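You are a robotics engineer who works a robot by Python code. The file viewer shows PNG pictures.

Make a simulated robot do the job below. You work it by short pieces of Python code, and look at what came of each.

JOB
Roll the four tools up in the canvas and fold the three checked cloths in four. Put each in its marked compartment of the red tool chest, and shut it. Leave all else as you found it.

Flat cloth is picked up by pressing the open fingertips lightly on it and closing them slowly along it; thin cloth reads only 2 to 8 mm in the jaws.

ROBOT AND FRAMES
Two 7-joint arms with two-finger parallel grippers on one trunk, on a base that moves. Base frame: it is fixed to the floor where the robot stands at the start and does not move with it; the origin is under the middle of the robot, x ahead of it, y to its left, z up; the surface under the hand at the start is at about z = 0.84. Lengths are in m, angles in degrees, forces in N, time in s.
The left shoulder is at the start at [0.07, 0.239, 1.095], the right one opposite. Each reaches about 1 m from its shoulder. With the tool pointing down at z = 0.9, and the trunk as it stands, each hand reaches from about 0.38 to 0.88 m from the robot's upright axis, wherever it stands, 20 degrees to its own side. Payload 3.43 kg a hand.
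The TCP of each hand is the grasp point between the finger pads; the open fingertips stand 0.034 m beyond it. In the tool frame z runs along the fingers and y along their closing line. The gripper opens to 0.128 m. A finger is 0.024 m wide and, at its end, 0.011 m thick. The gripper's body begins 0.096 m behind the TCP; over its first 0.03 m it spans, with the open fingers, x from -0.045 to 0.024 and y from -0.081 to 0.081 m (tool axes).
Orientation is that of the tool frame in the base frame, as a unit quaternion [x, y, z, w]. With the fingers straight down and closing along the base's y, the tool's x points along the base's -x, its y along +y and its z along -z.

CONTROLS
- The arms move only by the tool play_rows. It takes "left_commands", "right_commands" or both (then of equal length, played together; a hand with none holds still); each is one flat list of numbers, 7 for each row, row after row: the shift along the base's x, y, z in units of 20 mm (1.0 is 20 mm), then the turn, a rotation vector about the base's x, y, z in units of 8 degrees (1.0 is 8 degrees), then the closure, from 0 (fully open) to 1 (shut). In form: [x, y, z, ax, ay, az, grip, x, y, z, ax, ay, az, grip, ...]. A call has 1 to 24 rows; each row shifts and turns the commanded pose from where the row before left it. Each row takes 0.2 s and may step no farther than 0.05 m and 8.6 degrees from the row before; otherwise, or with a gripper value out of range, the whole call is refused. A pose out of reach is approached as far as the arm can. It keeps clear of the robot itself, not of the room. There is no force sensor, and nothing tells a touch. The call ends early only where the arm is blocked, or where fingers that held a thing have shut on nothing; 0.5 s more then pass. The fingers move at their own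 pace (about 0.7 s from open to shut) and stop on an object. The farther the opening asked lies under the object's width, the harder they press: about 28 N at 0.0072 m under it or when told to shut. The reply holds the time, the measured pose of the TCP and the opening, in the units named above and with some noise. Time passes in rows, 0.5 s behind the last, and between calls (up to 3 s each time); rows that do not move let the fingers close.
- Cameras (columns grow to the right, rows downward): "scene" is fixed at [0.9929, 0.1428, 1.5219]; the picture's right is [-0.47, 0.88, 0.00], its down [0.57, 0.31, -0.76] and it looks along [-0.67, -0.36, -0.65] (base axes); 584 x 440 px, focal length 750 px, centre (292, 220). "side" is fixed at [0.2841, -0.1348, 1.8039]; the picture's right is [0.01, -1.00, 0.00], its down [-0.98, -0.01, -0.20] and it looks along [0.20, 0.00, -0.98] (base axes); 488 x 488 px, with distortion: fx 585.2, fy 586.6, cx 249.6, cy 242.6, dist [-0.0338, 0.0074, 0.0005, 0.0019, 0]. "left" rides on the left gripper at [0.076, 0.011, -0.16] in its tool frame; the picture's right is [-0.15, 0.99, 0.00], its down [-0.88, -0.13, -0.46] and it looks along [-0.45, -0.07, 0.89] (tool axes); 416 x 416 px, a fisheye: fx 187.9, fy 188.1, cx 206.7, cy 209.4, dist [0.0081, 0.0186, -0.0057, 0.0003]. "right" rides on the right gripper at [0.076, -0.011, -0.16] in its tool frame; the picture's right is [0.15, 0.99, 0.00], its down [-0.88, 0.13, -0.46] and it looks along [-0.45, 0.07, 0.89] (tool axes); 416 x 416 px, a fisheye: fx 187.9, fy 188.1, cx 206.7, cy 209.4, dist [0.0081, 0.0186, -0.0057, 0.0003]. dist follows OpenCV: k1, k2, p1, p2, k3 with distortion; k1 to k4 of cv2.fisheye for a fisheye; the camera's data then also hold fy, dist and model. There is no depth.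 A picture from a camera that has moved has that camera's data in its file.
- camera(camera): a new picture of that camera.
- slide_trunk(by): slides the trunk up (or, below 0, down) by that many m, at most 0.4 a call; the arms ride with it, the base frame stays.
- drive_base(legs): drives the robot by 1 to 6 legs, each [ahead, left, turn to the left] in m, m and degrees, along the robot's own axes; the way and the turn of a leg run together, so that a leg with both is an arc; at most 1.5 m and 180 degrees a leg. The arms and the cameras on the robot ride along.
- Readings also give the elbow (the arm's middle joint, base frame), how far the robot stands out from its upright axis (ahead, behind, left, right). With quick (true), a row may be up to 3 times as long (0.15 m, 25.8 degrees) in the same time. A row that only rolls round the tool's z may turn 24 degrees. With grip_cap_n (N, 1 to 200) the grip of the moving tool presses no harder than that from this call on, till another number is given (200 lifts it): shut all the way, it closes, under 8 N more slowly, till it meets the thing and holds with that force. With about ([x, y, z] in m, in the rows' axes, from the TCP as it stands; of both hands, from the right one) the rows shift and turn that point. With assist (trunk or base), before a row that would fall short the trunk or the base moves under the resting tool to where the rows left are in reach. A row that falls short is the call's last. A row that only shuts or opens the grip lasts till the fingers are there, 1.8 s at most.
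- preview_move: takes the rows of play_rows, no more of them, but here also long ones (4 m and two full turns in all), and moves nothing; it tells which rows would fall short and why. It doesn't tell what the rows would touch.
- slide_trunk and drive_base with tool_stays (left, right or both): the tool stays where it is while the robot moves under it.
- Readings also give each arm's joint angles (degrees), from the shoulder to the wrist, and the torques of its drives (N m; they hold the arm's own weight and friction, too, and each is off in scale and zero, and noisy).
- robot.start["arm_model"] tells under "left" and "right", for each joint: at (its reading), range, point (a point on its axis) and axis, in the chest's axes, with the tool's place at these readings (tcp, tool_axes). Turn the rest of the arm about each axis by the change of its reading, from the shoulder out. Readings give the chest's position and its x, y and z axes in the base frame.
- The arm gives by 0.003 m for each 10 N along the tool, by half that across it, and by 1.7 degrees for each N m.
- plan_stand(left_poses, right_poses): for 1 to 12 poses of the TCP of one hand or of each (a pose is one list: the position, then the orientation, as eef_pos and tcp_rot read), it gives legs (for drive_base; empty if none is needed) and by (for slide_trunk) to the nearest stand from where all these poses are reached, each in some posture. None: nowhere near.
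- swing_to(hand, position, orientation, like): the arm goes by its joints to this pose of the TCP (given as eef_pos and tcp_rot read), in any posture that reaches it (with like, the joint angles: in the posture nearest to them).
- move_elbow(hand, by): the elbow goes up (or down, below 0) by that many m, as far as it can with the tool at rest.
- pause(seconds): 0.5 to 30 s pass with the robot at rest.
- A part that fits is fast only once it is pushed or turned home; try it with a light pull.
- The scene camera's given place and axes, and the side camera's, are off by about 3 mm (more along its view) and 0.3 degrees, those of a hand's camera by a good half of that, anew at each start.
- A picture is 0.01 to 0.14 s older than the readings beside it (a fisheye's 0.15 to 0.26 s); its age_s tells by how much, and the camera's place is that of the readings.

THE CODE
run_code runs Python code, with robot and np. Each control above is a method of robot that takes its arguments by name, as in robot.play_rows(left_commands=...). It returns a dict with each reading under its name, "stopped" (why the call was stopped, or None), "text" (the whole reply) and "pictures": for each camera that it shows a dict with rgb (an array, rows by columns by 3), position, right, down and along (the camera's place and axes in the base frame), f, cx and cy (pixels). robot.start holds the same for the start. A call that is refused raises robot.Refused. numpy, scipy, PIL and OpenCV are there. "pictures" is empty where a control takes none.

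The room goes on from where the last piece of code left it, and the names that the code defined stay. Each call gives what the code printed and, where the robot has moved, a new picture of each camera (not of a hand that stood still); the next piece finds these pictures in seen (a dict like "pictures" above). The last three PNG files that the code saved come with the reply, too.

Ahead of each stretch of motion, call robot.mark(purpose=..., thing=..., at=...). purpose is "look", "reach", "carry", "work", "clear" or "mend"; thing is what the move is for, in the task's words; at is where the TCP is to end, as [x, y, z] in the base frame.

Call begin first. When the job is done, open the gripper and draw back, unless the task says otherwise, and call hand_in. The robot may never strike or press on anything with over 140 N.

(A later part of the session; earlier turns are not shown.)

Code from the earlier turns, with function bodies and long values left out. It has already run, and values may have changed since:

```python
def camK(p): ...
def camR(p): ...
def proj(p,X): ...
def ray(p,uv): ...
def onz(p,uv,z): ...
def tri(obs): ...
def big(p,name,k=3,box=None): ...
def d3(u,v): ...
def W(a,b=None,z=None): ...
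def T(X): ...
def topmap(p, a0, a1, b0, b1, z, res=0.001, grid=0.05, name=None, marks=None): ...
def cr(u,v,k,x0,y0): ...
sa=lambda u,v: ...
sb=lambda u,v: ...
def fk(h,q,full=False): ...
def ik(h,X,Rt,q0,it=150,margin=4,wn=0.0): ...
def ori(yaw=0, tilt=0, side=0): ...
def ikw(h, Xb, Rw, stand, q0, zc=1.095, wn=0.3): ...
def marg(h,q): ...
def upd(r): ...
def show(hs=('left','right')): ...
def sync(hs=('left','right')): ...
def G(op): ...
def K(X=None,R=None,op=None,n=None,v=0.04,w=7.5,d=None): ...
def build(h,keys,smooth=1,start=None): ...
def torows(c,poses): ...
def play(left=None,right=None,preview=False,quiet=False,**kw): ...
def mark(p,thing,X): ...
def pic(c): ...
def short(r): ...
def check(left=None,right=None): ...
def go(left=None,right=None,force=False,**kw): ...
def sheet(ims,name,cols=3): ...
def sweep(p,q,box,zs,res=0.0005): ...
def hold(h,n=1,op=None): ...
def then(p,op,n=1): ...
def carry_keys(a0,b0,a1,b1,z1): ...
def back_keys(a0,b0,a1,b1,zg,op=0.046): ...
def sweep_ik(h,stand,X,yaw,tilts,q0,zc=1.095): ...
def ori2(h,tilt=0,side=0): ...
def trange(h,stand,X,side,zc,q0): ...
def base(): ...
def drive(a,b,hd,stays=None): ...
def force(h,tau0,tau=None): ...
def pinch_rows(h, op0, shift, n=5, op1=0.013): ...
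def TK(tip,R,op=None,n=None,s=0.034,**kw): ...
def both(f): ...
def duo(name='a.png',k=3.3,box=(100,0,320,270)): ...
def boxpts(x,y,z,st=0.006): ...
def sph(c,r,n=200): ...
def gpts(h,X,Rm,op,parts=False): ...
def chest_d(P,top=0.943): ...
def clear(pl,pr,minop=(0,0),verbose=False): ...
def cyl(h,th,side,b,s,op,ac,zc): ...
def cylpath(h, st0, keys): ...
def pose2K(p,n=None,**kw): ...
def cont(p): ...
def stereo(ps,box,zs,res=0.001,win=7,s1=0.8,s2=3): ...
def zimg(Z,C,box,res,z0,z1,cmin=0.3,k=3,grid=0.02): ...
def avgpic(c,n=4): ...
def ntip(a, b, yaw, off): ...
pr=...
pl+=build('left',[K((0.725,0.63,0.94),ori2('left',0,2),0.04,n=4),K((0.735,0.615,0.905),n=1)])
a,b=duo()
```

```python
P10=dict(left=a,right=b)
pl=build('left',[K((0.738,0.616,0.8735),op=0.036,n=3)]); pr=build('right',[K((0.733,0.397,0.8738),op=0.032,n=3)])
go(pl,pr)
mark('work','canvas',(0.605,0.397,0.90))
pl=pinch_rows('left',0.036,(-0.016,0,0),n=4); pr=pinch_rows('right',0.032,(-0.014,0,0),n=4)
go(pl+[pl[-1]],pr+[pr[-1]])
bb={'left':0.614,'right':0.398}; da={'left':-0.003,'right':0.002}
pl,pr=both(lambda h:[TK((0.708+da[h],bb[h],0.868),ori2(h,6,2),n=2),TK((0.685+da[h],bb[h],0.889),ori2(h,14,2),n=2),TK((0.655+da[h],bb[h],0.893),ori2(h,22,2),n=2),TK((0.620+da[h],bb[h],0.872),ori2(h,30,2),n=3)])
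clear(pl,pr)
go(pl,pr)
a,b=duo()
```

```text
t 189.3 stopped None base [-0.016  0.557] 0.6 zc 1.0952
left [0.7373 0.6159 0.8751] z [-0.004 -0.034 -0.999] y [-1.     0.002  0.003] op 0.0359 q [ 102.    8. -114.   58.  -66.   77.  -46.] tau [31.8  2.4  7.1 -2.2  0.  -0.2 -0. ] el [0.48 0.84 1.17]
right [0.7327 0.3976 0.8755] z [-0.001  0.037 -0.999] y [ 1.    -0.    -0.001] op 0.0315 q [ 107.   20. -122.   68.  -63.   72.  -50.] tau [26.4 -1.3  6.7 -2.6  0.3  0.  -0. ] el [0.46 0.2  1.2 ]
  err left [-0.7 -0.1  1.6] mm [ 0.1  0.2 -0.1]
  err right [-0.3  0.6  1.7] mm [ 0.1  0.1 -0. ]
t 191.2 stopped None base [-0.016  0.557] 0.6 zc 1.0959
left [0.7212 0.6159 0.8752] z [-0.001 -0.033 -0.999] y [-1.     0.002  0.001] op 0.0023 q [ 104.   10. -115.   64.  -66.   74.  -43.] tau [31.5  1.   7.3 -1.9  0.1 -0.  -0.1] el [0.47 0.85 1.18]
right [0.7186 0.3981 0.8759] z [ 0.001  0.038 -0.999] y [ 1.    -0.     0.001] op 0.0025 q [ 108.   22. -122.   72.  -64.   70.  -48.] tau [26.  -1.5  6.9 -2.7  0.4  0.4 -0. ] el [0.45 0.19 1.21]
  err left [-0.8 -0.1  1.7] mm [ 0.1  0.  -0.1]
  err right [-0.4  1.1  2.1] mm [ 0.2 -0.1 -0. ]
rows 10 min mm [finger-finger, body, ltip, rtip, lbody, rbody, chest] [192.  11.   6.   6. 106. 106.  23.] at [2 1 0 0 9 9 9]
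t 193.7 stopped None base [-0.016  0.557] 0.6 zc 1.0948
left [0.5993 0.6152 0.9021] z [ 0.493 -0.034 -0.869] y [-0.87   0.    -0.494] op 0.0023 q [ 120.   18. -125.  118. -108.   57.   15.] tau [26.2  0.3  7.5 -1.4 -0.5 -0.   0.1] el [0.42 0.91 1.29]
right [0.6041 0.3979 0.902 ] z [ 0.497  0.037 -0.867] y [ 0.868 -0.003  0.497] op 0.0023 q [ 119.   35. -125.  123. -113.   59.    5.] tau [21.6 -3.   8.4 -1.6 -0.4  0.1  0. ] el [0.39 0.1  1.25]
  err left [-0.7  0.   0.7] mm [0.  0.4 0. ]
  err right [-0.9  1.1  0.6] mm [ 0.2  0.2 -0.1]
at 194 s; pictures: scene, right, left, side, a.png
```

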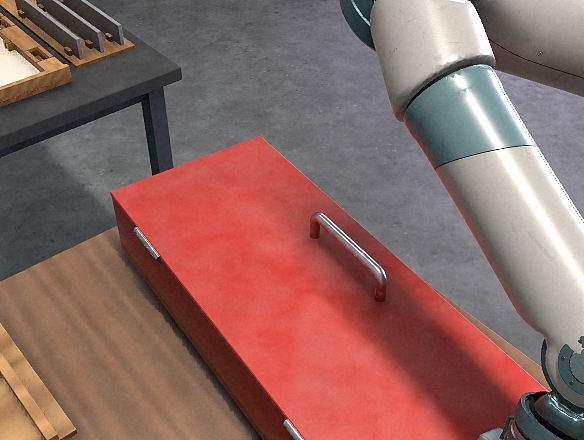

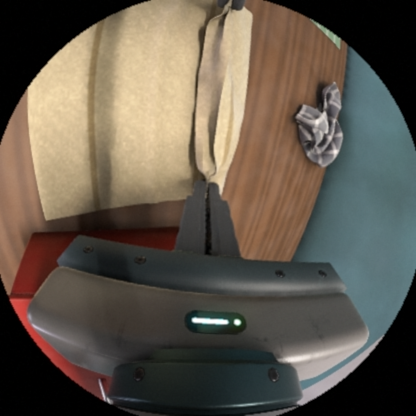

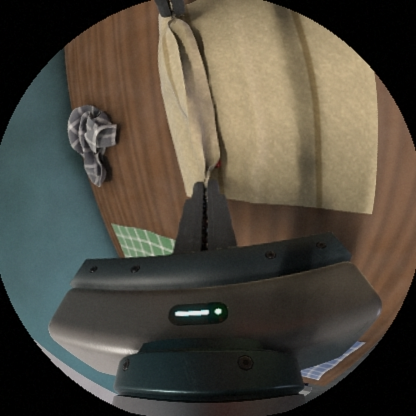

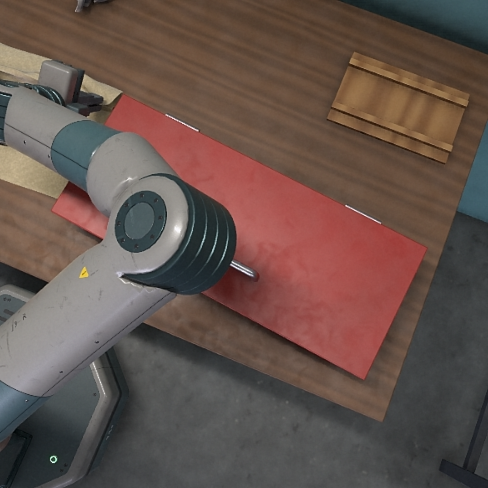

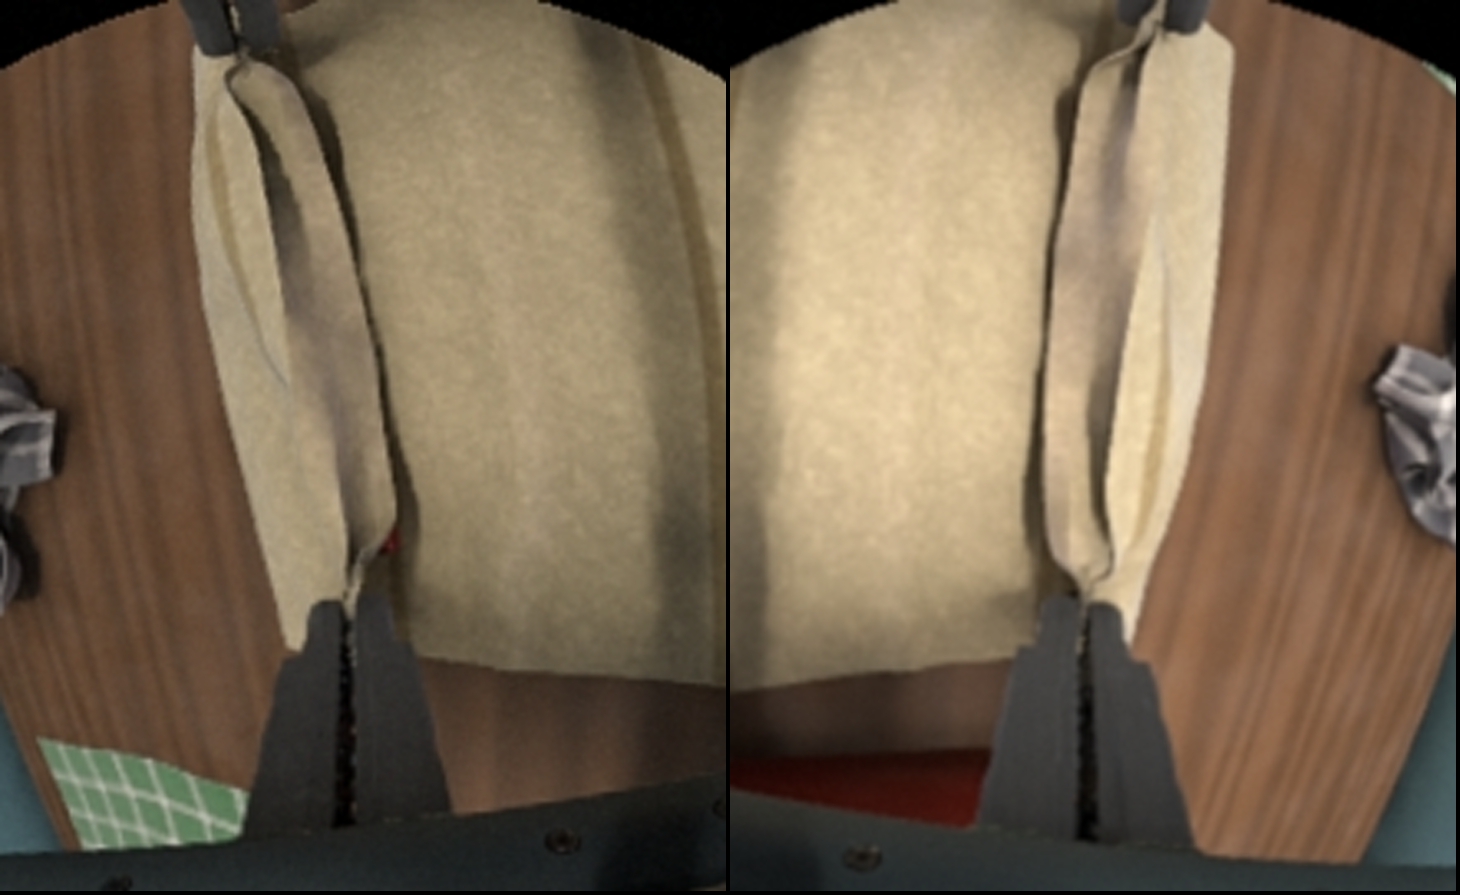

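```python
mark('reach','canvas',(0.46,0.398,0.92))
pl,pr=both(lambda h:[TK((0.613+da[h],bb[h],0.864),ori2(h,30,2),n=1),TK((0.609+da[h],bb[h],0.864),ori2(h,30,2),0.016,n=1),TK((0.600+da[h],bb[h],0.869),ori2(h,30,2),0.04,n=2),TK((0.575,bb[h],0.895),ori2(h,24,2),n=2),TK((0.46,bb[h]+0.002,0.885),ori2(h,0,1),0.036,n=4)])
clear(pl,pr)
go(pl,pr)
a,b=duo(box=(60,0,360,270),k=2.4)
sheet([topmap(p,0.40,0.72,0.35,0.67,0.842,0.00047,0.02) for p in (a,b)],'b.png',2)
```

```text
rows 11 min mm [finger-finger, body, ltip, rtip, lbody, rbody, chest] [192.   4.  12.  12.  98.  98.  21.] at [ 7 10  3  3  1  1  3]
t 196.5 stopped None base [-0.016  0.557] 0.6 zc 1.0947
left [0.459  0.6167 0.9202] z [ 0.003 -0.017 -1.   ] y [-1.     0.007 -0.003] op 0.0372 q [ 122.   21. -118.  121.  -70.   62.   -3.] tau [23.2  0.9  7.6 -3.4 -0.1 -0.1 -0.1] el [0.41 0.93 1.3 ]
right [0.4589 0.3999 0.9194] z [-0.002  0.018 -1.   ] y [ 1.     0.001 -0.002] op 0.0367 q [ 123.   36. -121.  127.  -73.   66.  -10.] tau [19.6 -4.4  7.7 -2.2  0.2  0.2 -0. ] el [0.37 0.09 1.28]
  err left [-1.   0.2  1.2] mm [ 0.  -0.2 -0.4]
  err right [-1.1  0.5  0.4] mm [0.  0.1 0.1]
at 196 s; pictures: scene, right, left, side, a.png, b.png
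```

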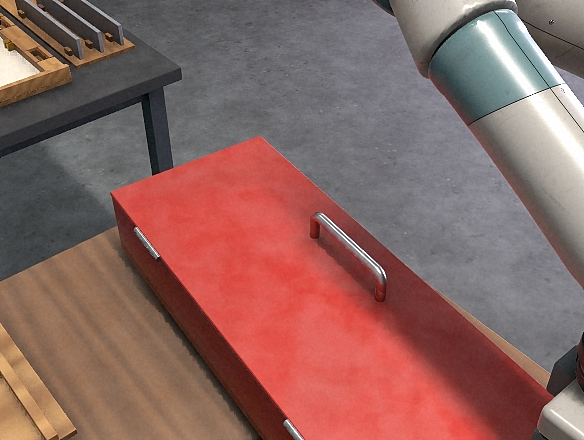

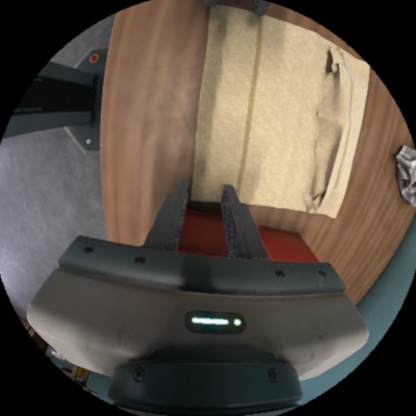

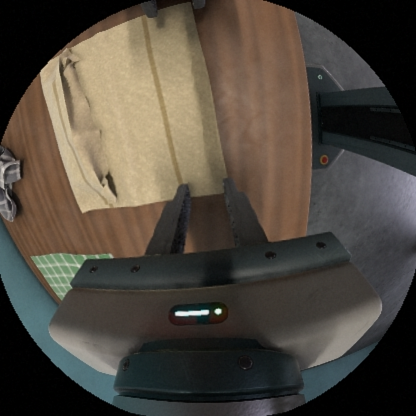

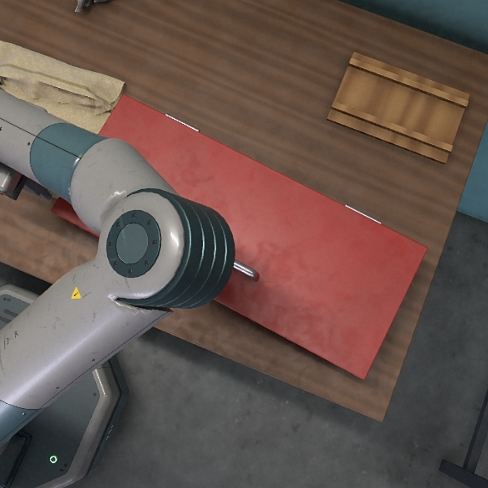

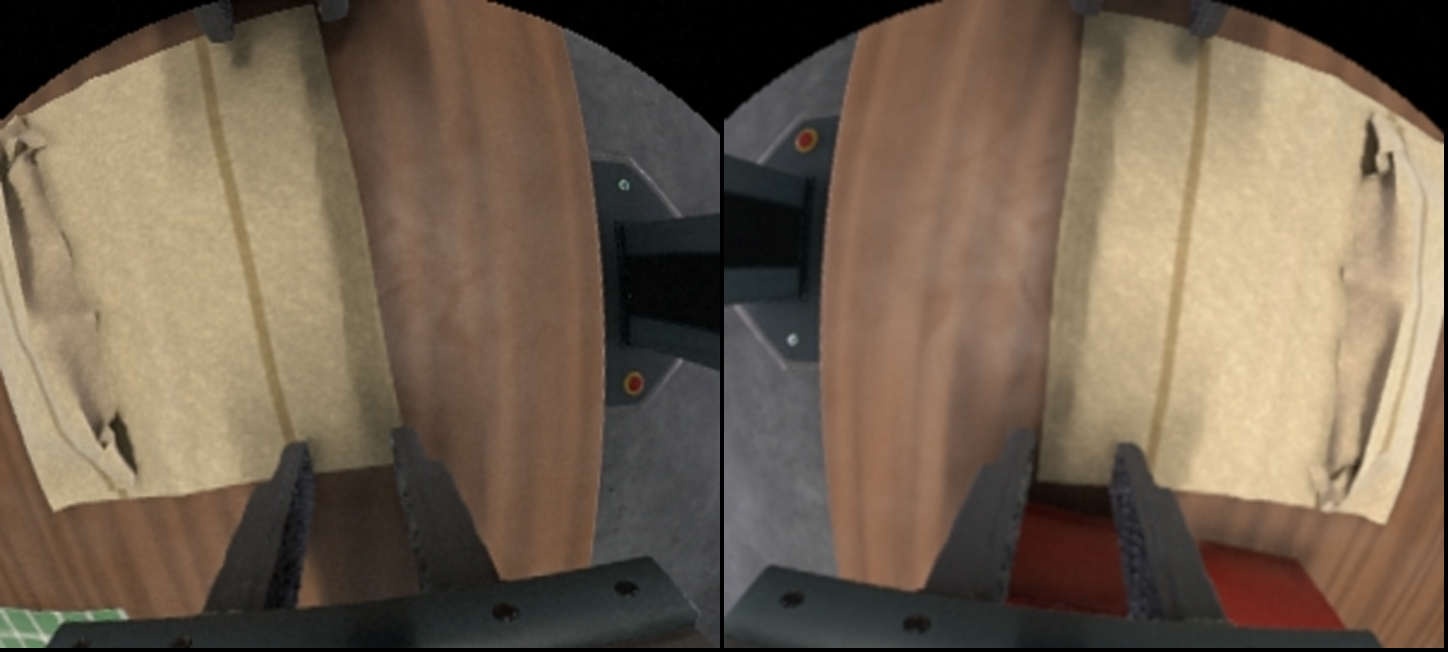

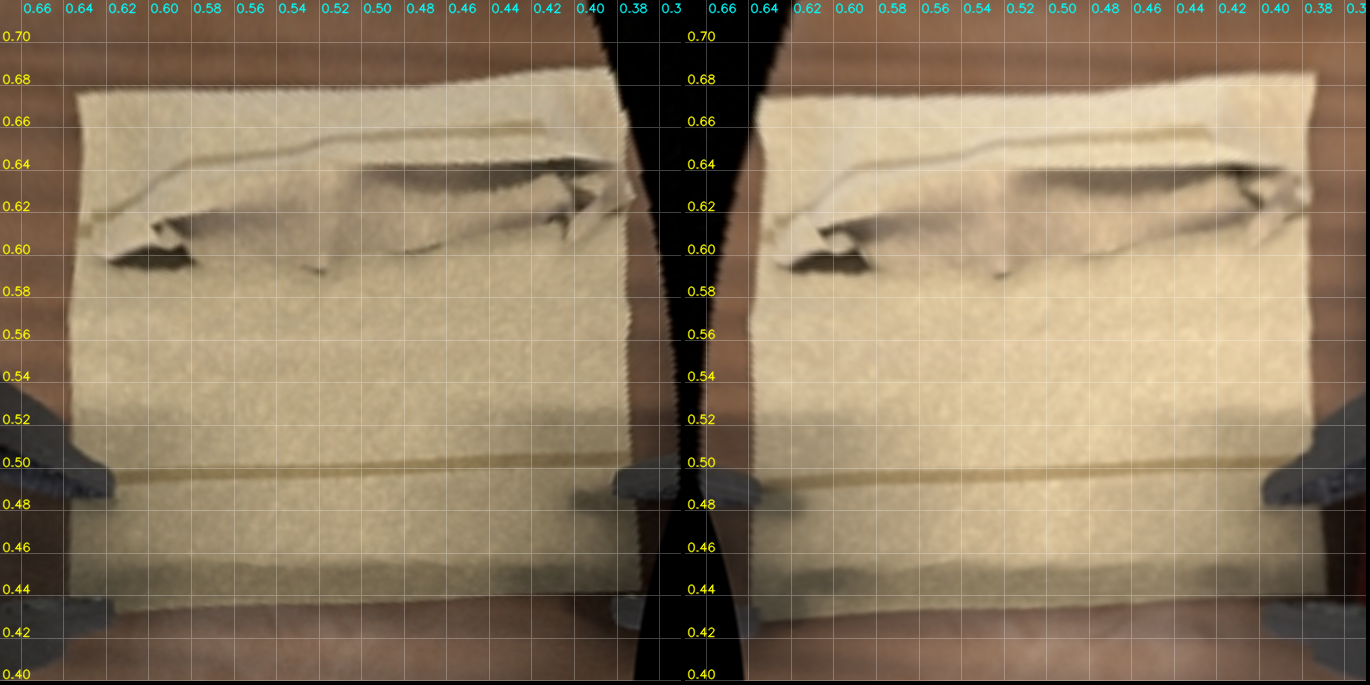

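```python
pl=build('left',[K((0.450,0.616,0.885),ori2('left',0,1),0.032,n=2),K((0.450,0.616,0.8725),n=2)]); pr=build('right',[K((0.460,0.399,0.885),ori2('right',0,1),0.032,n=2),K((0.460,0.399,0.873),n=2)])
clear(pl,pr); go(pl,pr)
mark('work','canvas',(0.745,0.399,0.907))
pl=pinch_rows('left',0.032,(0.014,0,0),n=4); pr=pinch_rows('right',0.032,(0.014,0,0),n=4)
go(pl+[pl[-1]],pr+[pr[-1]])
bb={'left':0.615,'right':0.400}; da={'left':-0.004,'right':0.004}
pl,pr=both(lambda h:[TK((0.492+da[h],bb[h],0.895),ori2(h,0,2),n=2),TK((0.55+da[h],bb[h],0.948),ori2(h,-4,2),n=3),TK((0.63+da[h],bb[h],0.965),ori2(h,-9,2),n=3),TK((0.70+da[h],bb[h],0.925),ori2(h,-14,2),n=3),TK((0.732+da[h],bb[h],0.875),ori2(h,-18,2),n=3)])
clear(pl,pr)
go(pl,pr)
a,b=duo()
```

```text
rows 5 min mm [finger-finger, body, ltip, rtip, lbody, rbody, chest] [192.   3.  -2.  -1. 128. 128.  25.] at [2 0 4 4 4 4 4]
t 197.8 stopped None base [-0.016  0.557] 0.6 zc 1.0946
left [0.4482 0.616  0.8752] z [ 0.003 -0.017 -1.   ] y [-1.     0.    -0.003] op 0.0323 q [ 118.   19. -120.  123.  -77.   59.    3.] tau [21.2  0.6  6.3 -1.5 -0.  -0.1 -0. ] el [0.43 0.92 1.28]
right [0.4591 0.3999 0.875 ] z [-0.002  0.018 -1.   ] y [ 1.     0.001 -0.002] op 0.0315 q [ 119.   35. -124.  128.  -80.   62.   -7.] tau [18.5 -4.4  6.  -0.7  0.3 -0.2  0. ] el [0.39 0.1  1.26]
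  err left [-1.8  0.   2.7] mm [ 0.  -0.2 -0. ]
  err right [-0.9  0.9  2. ] mm [0.  0.1 0.1]
t 199.4 stopped None base [-0.016  0.557] 0.6 zc 1.0961
left [0.4619 0.6159 0.8753] z [ 0.001 -0.02  -1.   ] y [-1.     0.002 -0.001] op 0.0021 q [ 118.   19. -121.  121.  -76.   59.    0.] tau [23.4  1.6  5.9 -1.7 -0.4  0.2 -0.1] el [0.43 0.92 1.27]
right [0.4726 0.4003 0.8751] z [-0.002  0.018 -1.   ] y [ 1.     0.004 -0.002] op 0.0019 q [ 119.   35. -124.  125.  -79.   63.   -9.] tau [19.  -3.3  6.2 -1.8 -0.1  0.4 -0. ] el [0.39 0.1  1.26]
  err left [-2.1 -0.1  2.8] mm [-0.1 -0.1 -0.1]
  err right [-1.4  1.3  2.1] mm [0.  0.1 0.2]
rows 15 min mm [finger-finger, body, ltip, rtip, lbody, rbody, chest] [191.   7.  12.  13. 134. 134.  36.] at [ 2  0  0  0 14 14  0]
PREVIEW: left hand would fall short: row 15 (row 15: the arm is stretched; short by 0.01 m and 1.0 degrees; no clear posture reaches the last pose from here; it does with the base 0.1 m ahead and 0.0 to the left; it does with the tool turned by [-11.0, -28.0, 1.0] degrees about the base axes; with assist the robot looks for a place from which the rows are in reach)
Traceback (most recent call last):
  File "code60", line 10, in <module>
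    go(pl,pr)
    ~~^^^^^^^
RuntimeError: would fall short
at 199 s; pictures: scene, right, left, side
```

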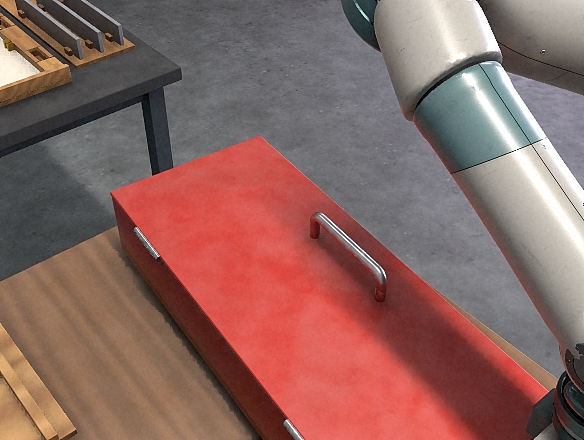

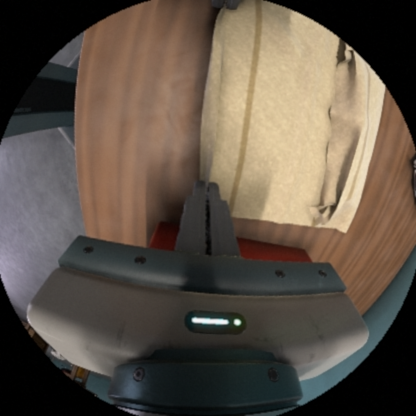

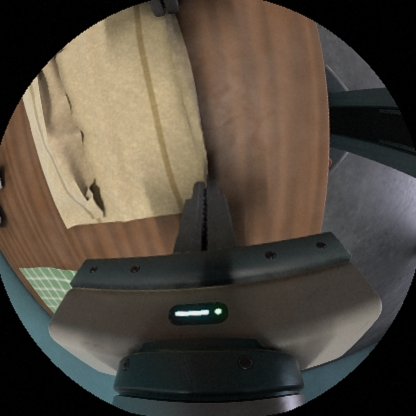

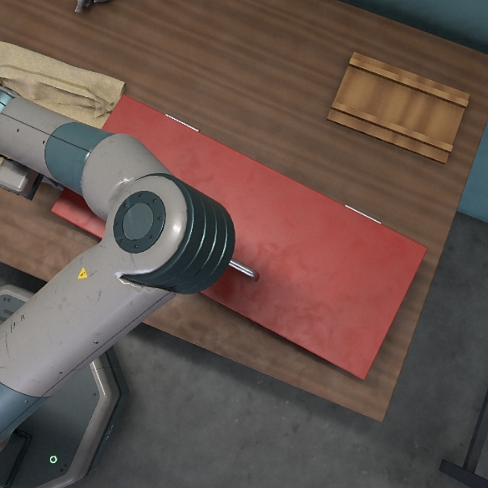

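```python
pl,pr=both(lambda h:[TK((0.492+da[h],bb[h],0.895),ori2(h,0,2),n=2),TK((0.55+da[h],bb[h],0.948),ori2(h,-3,2),n=3),TK((0.63+da[h],bb[h],0.965),ori2(h,-6,3),n=3),TK((0.70+da[h],bb[h],0.925),ori2(h,-9,4),n=3),TK((0.732+da[h],bb[h],0.875),ori2(h,-11,5),n=3)])
go(pl,pr)
a,b=duo()
```

```text
t 202.9 stopped None base [-0.016  0.557] 0.6 zc 1.0953
left [0.7336 0.6182 0.909 ] z [-0.186 -0.088 -0.979] y [-0.982  0.002  0.187] op 0.0021 q [ 101.    5. -112.   43.  -57.   90.  -56.] tau [33.6  1.5  5.5 -3.   0.1  0.   0. ] el [0.48 0.81 1.17]
right [0.7413 0.3982 0.9086] z [-0.187  0.086 -0.979] y [ 0.982  0.    -0.187] op 0.0017 q [ 103.   16. -114.   49.  -57.   89.  -60.] tau [31.1 -0.7  6.1 -2.9  0.3  0.3 -0. ] el [0.47 0.24 1.17]
  err left [-0.8  0.3  0.8] mm [-0.1 -0.2 -0.1]
  err right [-1.2  1.2  0.4] mm [-0.1 -0.2  0. ]
at 203 s; pictures: scene, right, left, side, a.png
```

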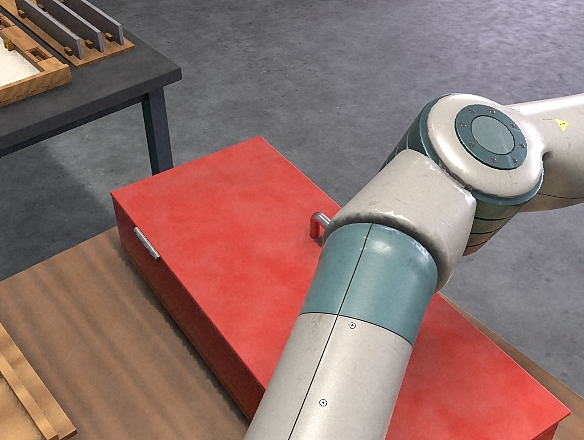

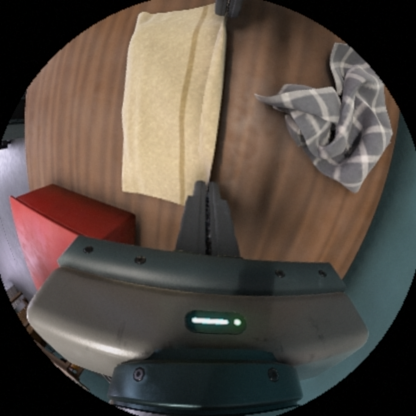

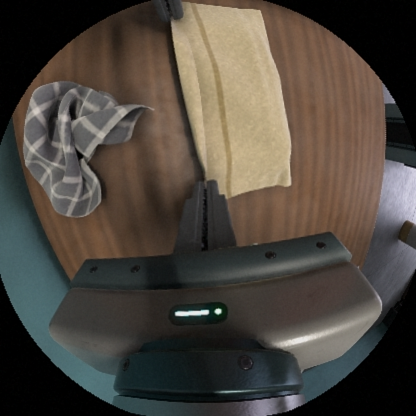

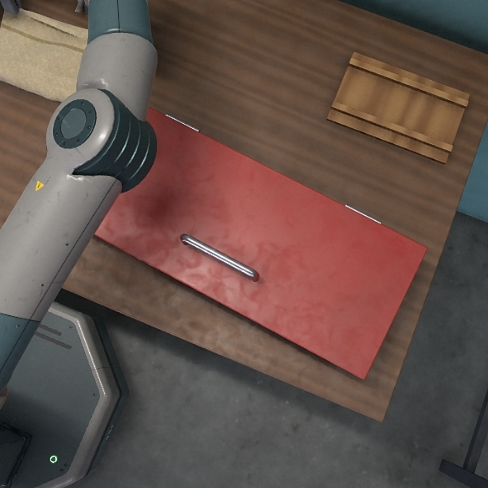

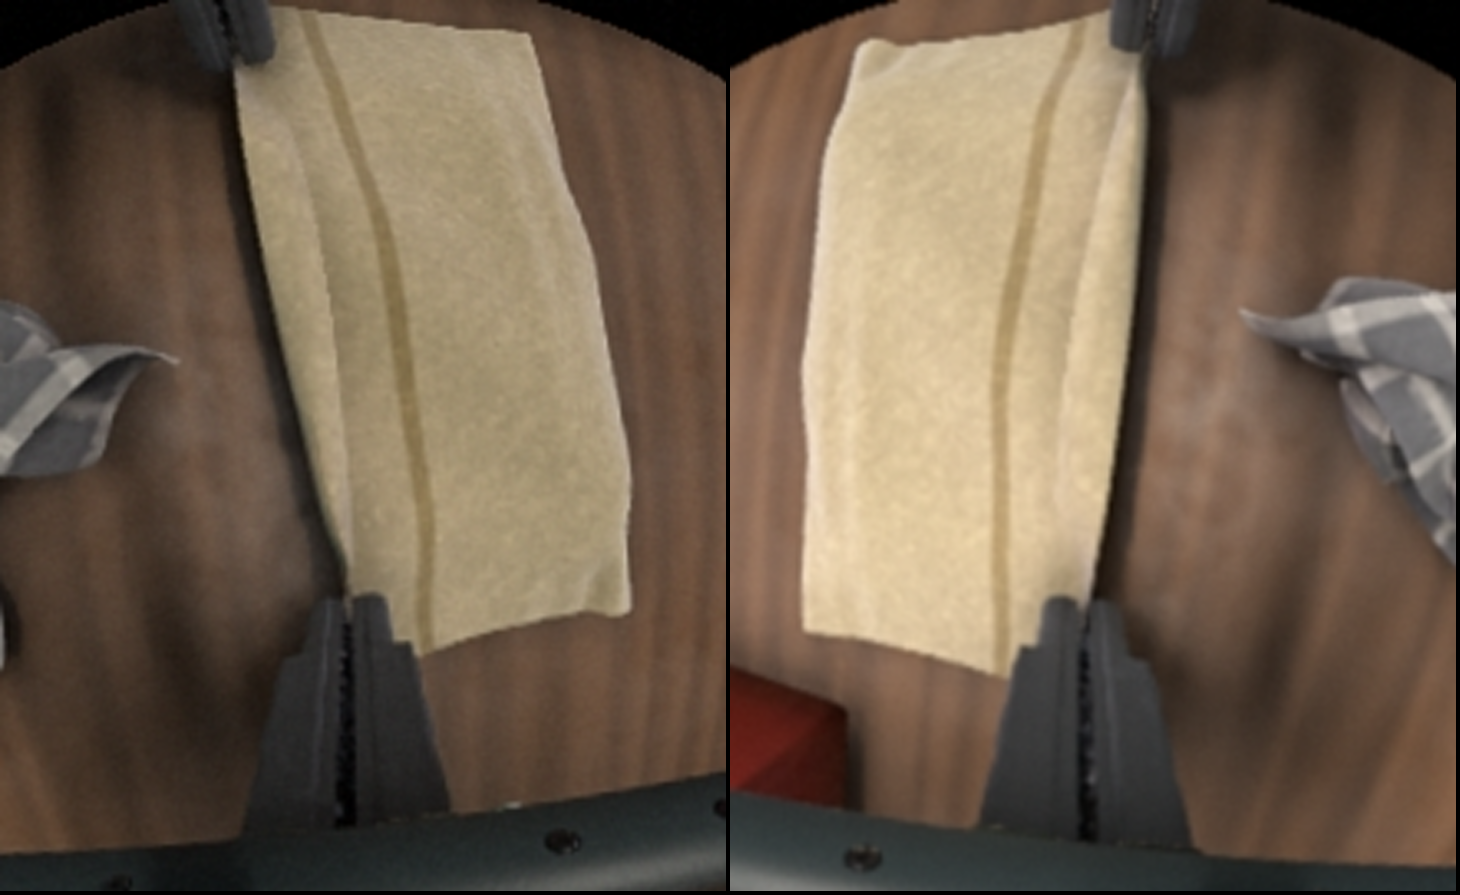

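```python
P11=dict(left=a,right=b)
sheet([topmap(p,0.56,0.78,0.35,0.67,z,0.00047,0.02) for z in (0.848,0.864) for p in (a,b)],'b.png',2)
```

```text
at 203 s; pictures: b.png
```

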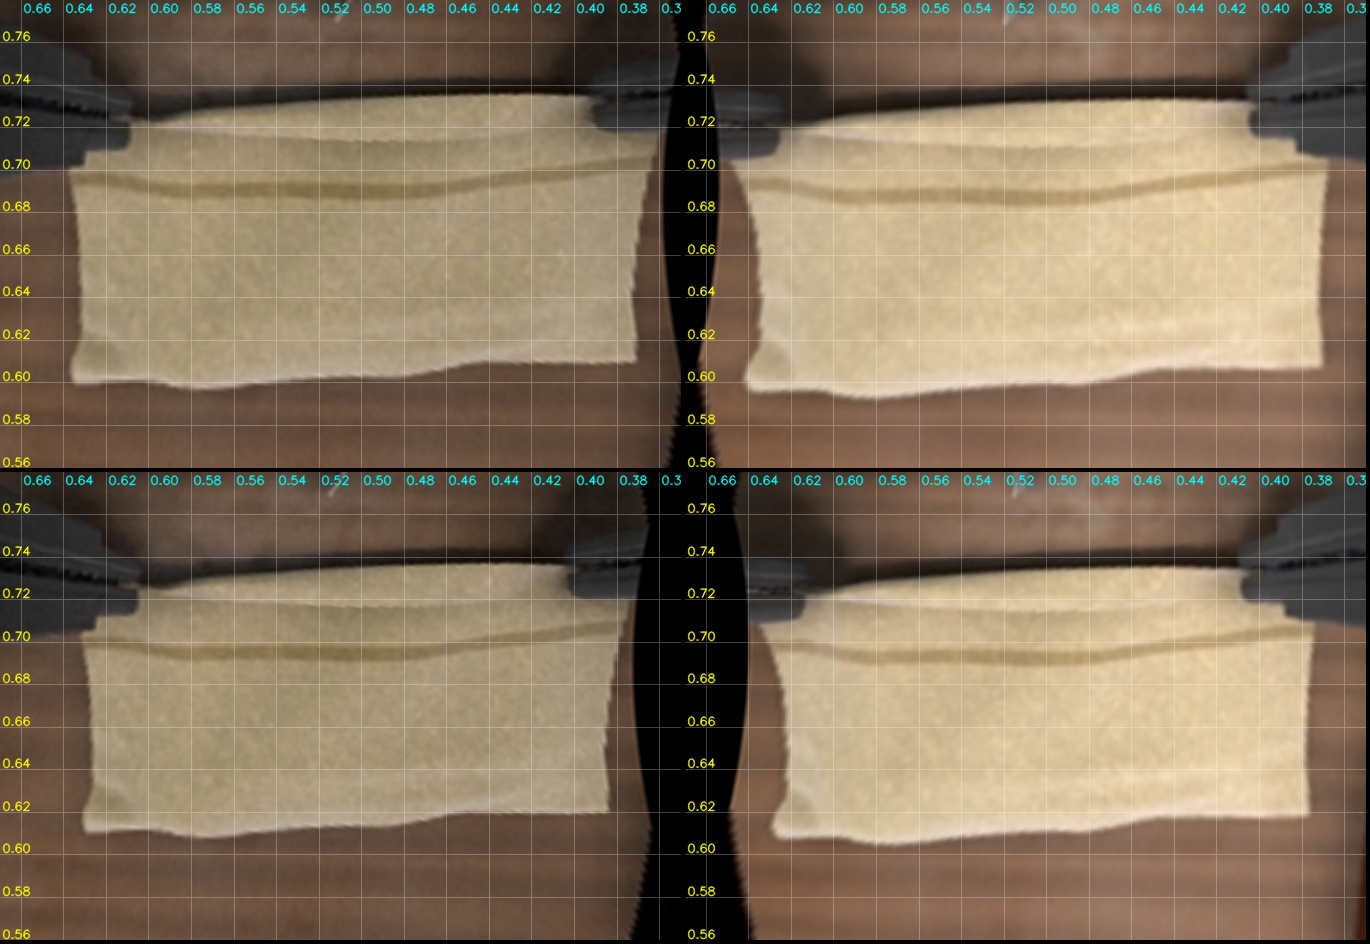

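```python
mark('work','canvas',(0.762,0.399,0.905))
pl,pr=both(lambda h:[TK((0.757+da[h],bb[h],0.870),ori2(h,-5,5),n=4)])
go(pl,pr)
a,b=duo()
sheet([topmap(p,0.56,0.80,0.35,0.67,z,0.00047,0.02) for z in (0.85,) for p in (a,b)],'b.png',2)
```

```text
t 205.0 stopped None base [-0.016  0.557] 0.6 zc 1.0953
left [0.7556 0.6182 0.9042] z [-0.087 -0.083 -0.993] y [-0.996  0.002  0.087] op 0.0021 q [ 101.    5. -112.   44.  -60.   85.  -55.] tau [35.1  1.2  6.2 -3.7  0.2 -0.  -0.1] el [0.48 0.81 1.17]
right [0.7642 0.3982 0.9036] z [-0.086  0.087 -0.993] y [ 0.996  0.003 -0.086] op 0.0017 q [ 103.   16. -114.   50.  -60.   84.  -60.] tau [31.4 -0.9  6.6 -3.1  0.3  0.2  0. ] el [0.47 0.24 1.17]
  err left [-0.3  0.2  0.5] mm [ 0.2  0.  -0.1]
  err right [ 0.2  1.1 -0.1] mm [-0.  -0.1  0.2]
at 205 s; pictures: scene, right, left, side, a.png, b.png
```

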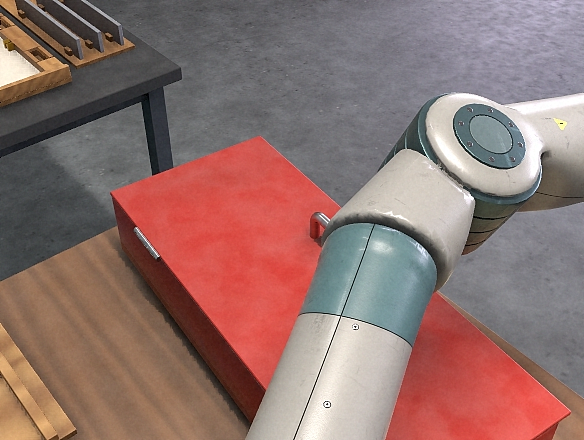

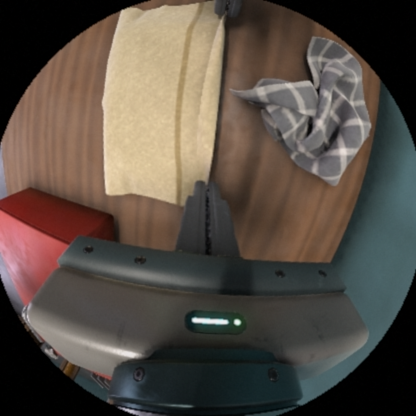

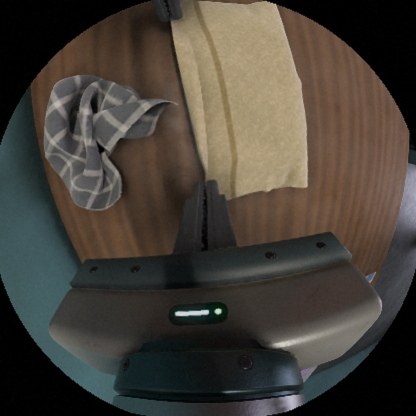

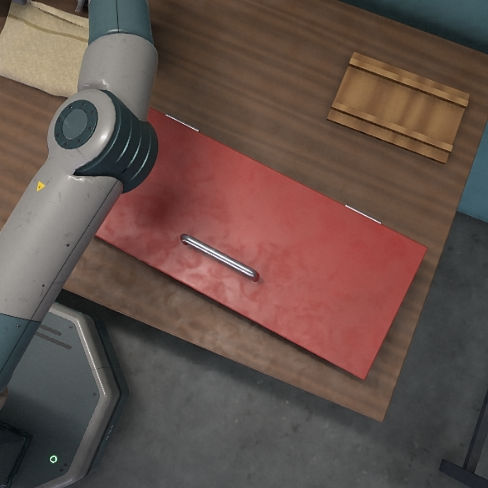

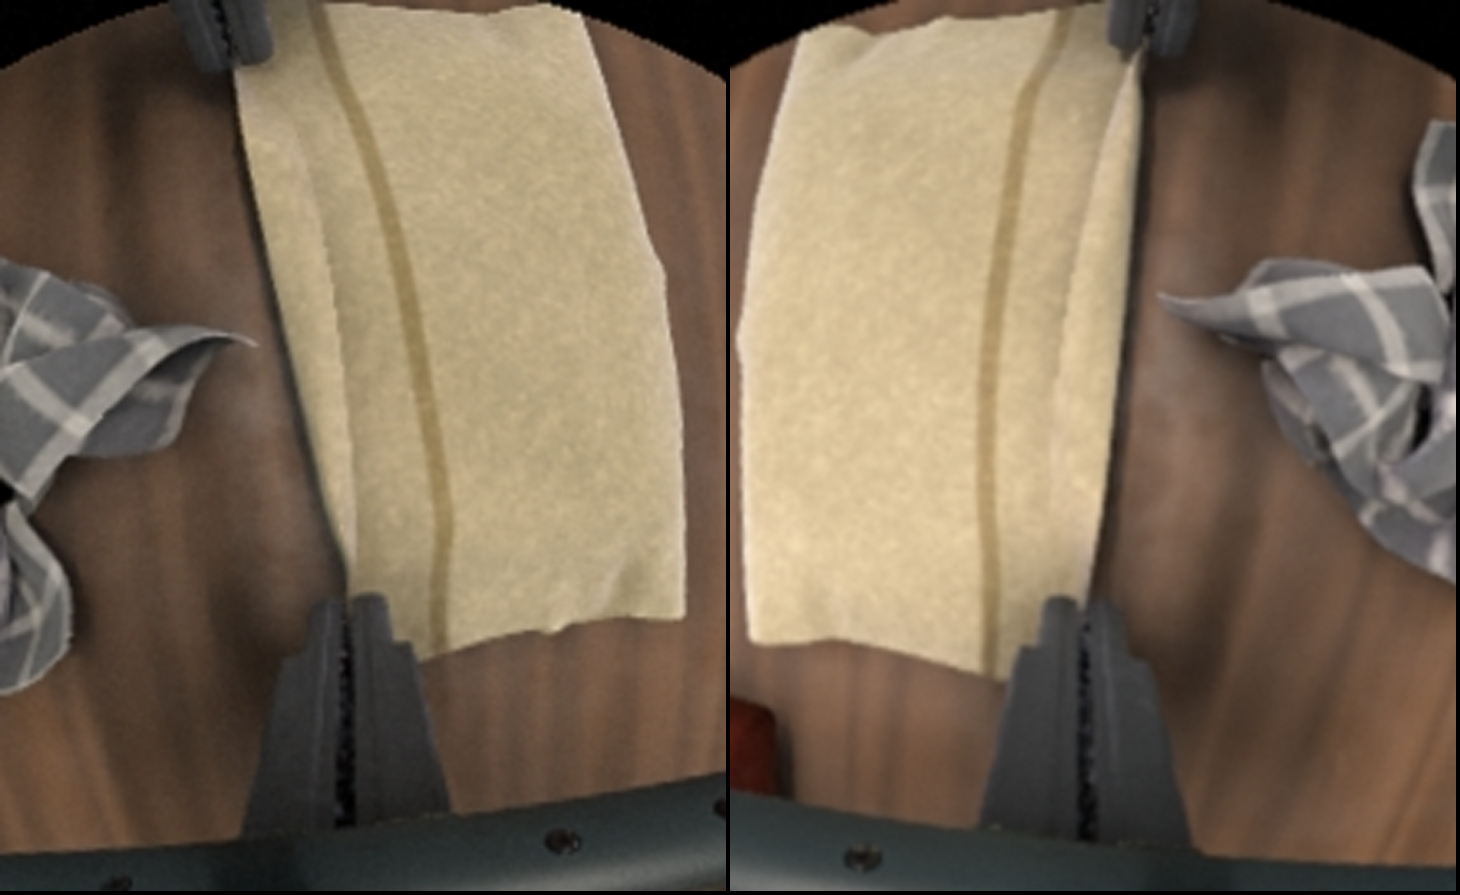

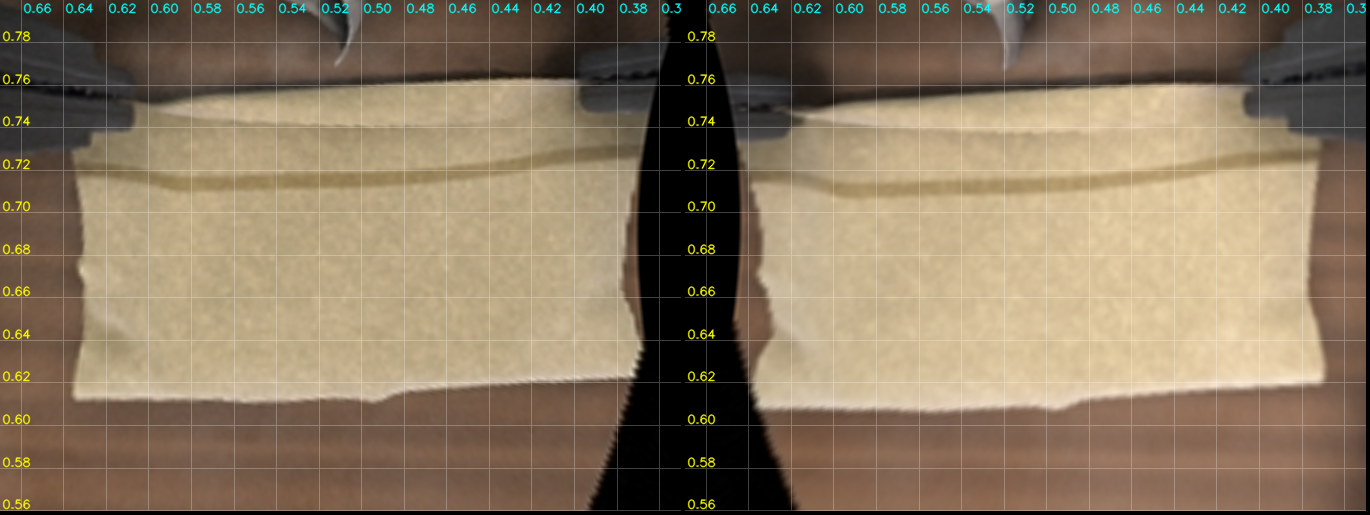

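```python
mark('reach','tools in the canvas',(0.641,0.505,0.92))
pl,pr=both(lambda h:[TK((0.760+da[h],bb[h],0.868),ori2(h,-5,5),0.016,n=1),TK((0.768+da[h],bb[h],0.872),ori2(h,-4,5),0.036,n=2),TK((0.766+da[h],bb[h],0.90),ori2(h,-2,5),n=2)])
pl+=build('left',[TK((0.70,0.72,0.93),ori2('left',0,22),0.04,n=3),TK((0.60,0.76,0.94),ori2('left',0,30),n=3)],1,cont(pl))
pr+=build('right',[TK((0.70,0.44,0.905),ori(-88),0.06,n=3),K((0.641,0.505,0.92),ori(-87),0.076,n=3)],1,cont(pr))
clear(pl,pr)
go(pl,pr)
a,b=duo(box=(60,0,360,270),k=2.4)
sheet([topmap(p,0.56,0.82,0.35,0.67,z,0.00047,0.02) for z in (0.85,) for p in (a,b)],'b.png',2)
```

```text
rows 13 min mm [finger-finger, body, ltip, rtip, lbody, rbody, chest] [191.  33.  26.  26. 149. 149.  93.] at [5 5 1 1 0 0 8]
t 209.0 stopped None base [-0.016  0.557] 0.6 zc 1.0951
left [0.5995 0.7777 0.9692] z [-0.001 -0.501 -0.865] y [-1.     0.002 -0.001] op 0.0391 q [ 110.   50. -107.   98.  -55.   66.  -50.] tau [24.5 -3.4  9.9 -2.1  0.5 -0.5  0. ] el [0.33 1.11 1.19]
right [0.6407 0.5063 0.9202] z [ 0.  0. -1.] y [0.999 0.047 0.   ] op 0.0762 q [ 114.   16. -118.   86.  -65.   72.  -32.] tau [27.   0.3  8.3 -3.3  0.2  0.2  0. ] el [0.45 0.24 1.25]
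  err left [-0.5  0.7 -0.2] mm [-0.1 -0.  -0.1]
  err right [-0.3  1.3  0.2] mm [ 0.   0.  -0.3]
at 209 s; pictures: scene, right, left, side, a.png, b.png
```

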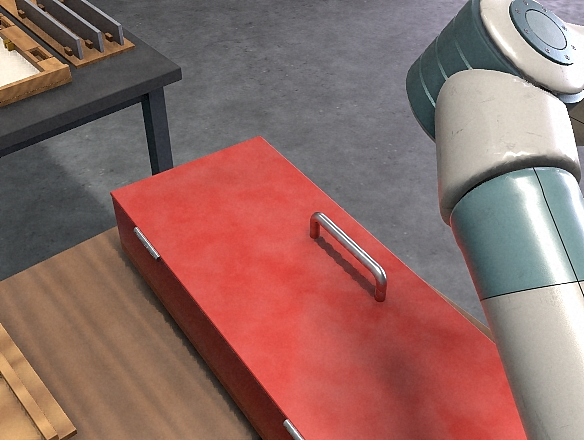

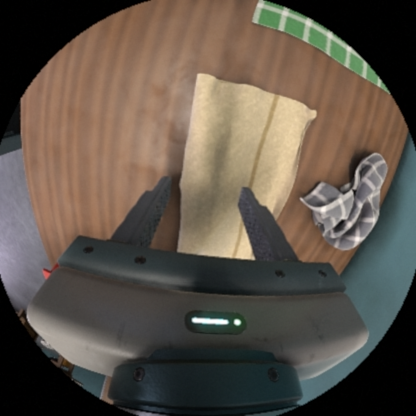

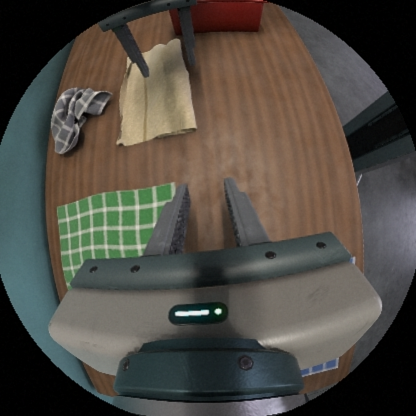

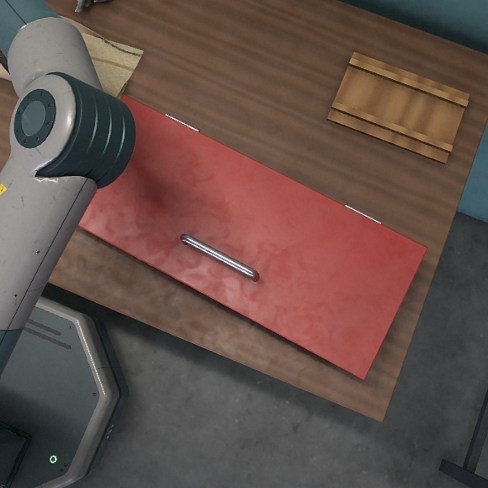

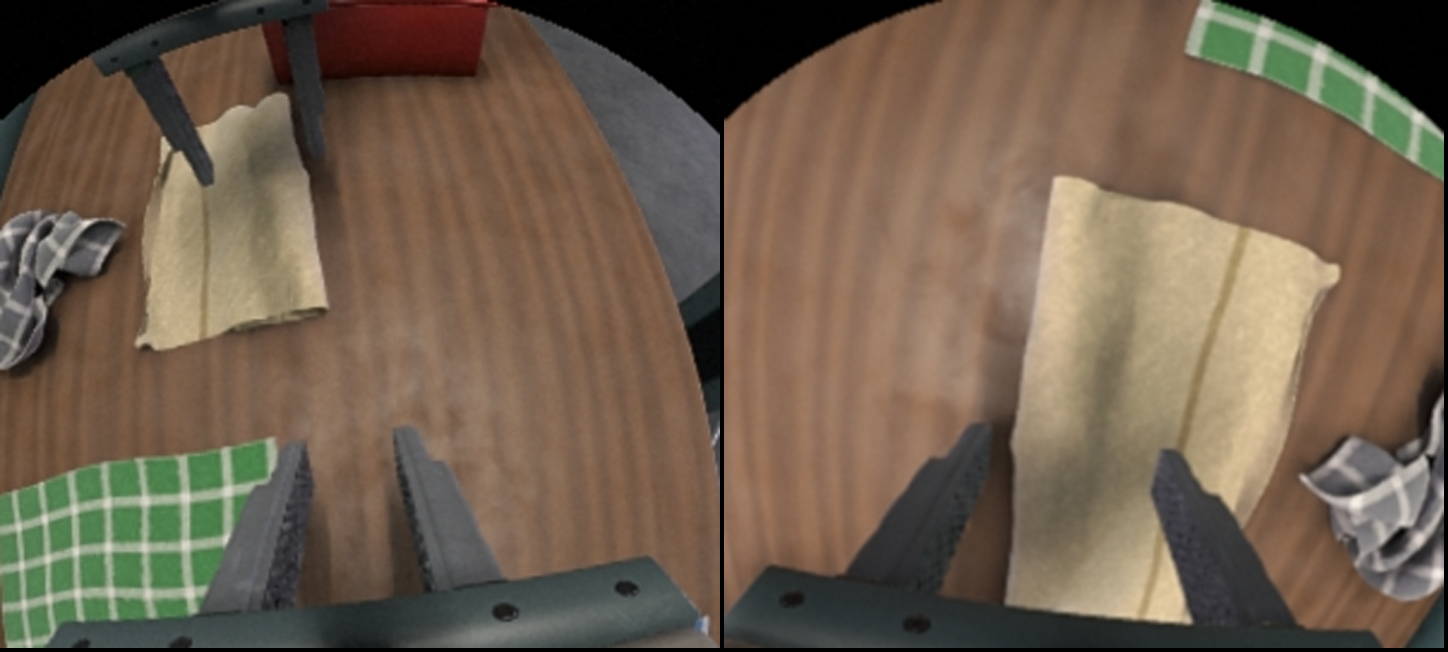

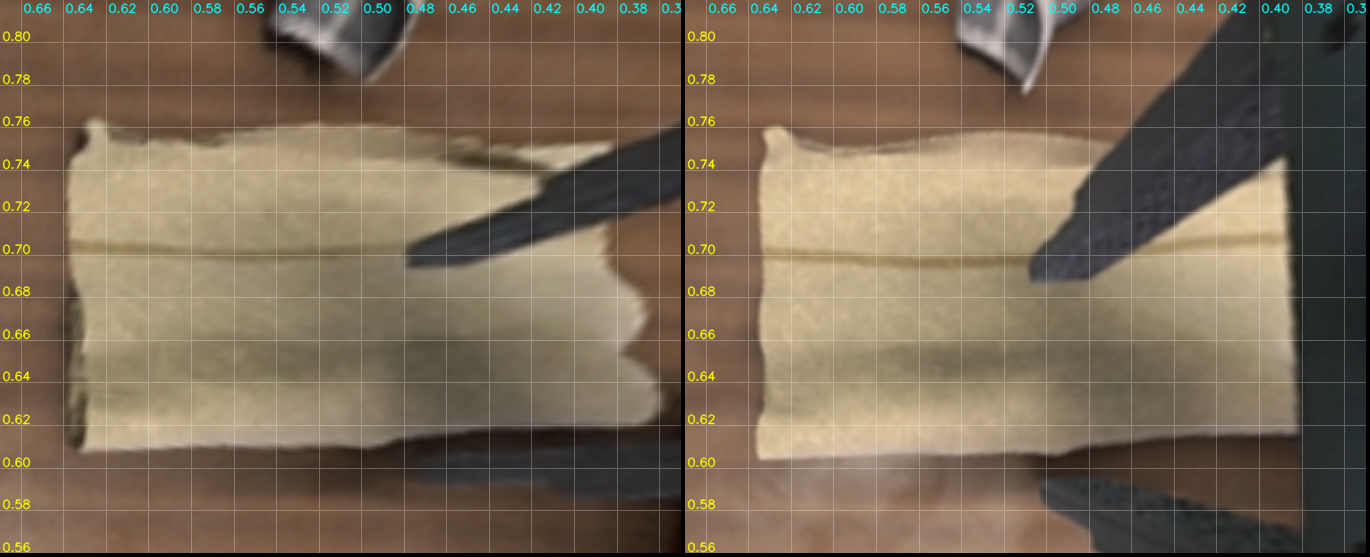

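```python
mark('reach','tools in the canvas',(0.643,0.505,0.878))
pr=build('right',[K((0.644,0.505,0.895),op=0.086,n=1),K((0.644,0.505,0.878),n=2)])
pr+=build('right',[K((0.642,0.505,0.878),op=0.05,n=4)],0,cont(pr))
for op in (0.043,0,0): pr=then(pr,op)
go(None,pr,grip_cap_n=16)
a,b=duo(box=(60,0,360,270),k=2.4)
```

```text
t 217.4 stopped None base [-0.016  0.557] 0.6 zc 1.0942
right [0.6416 0.5063 0.8779] z [-0.001  0.003 -1.   ] y [ 0.998  0.057 -0.   ] op 0.041 q [ 111.   15. -120.   86.  -67.   68.  -32.] tau [28.2  0.2  8.7 -2.6  0.1  0.   0. ] el [0.46 0.24 1.23]
  err right [-0.4  1.3 -0.1] mm [0.2 0.  0.3]
at 217 s; pictures: scene, right, side, a.png
```

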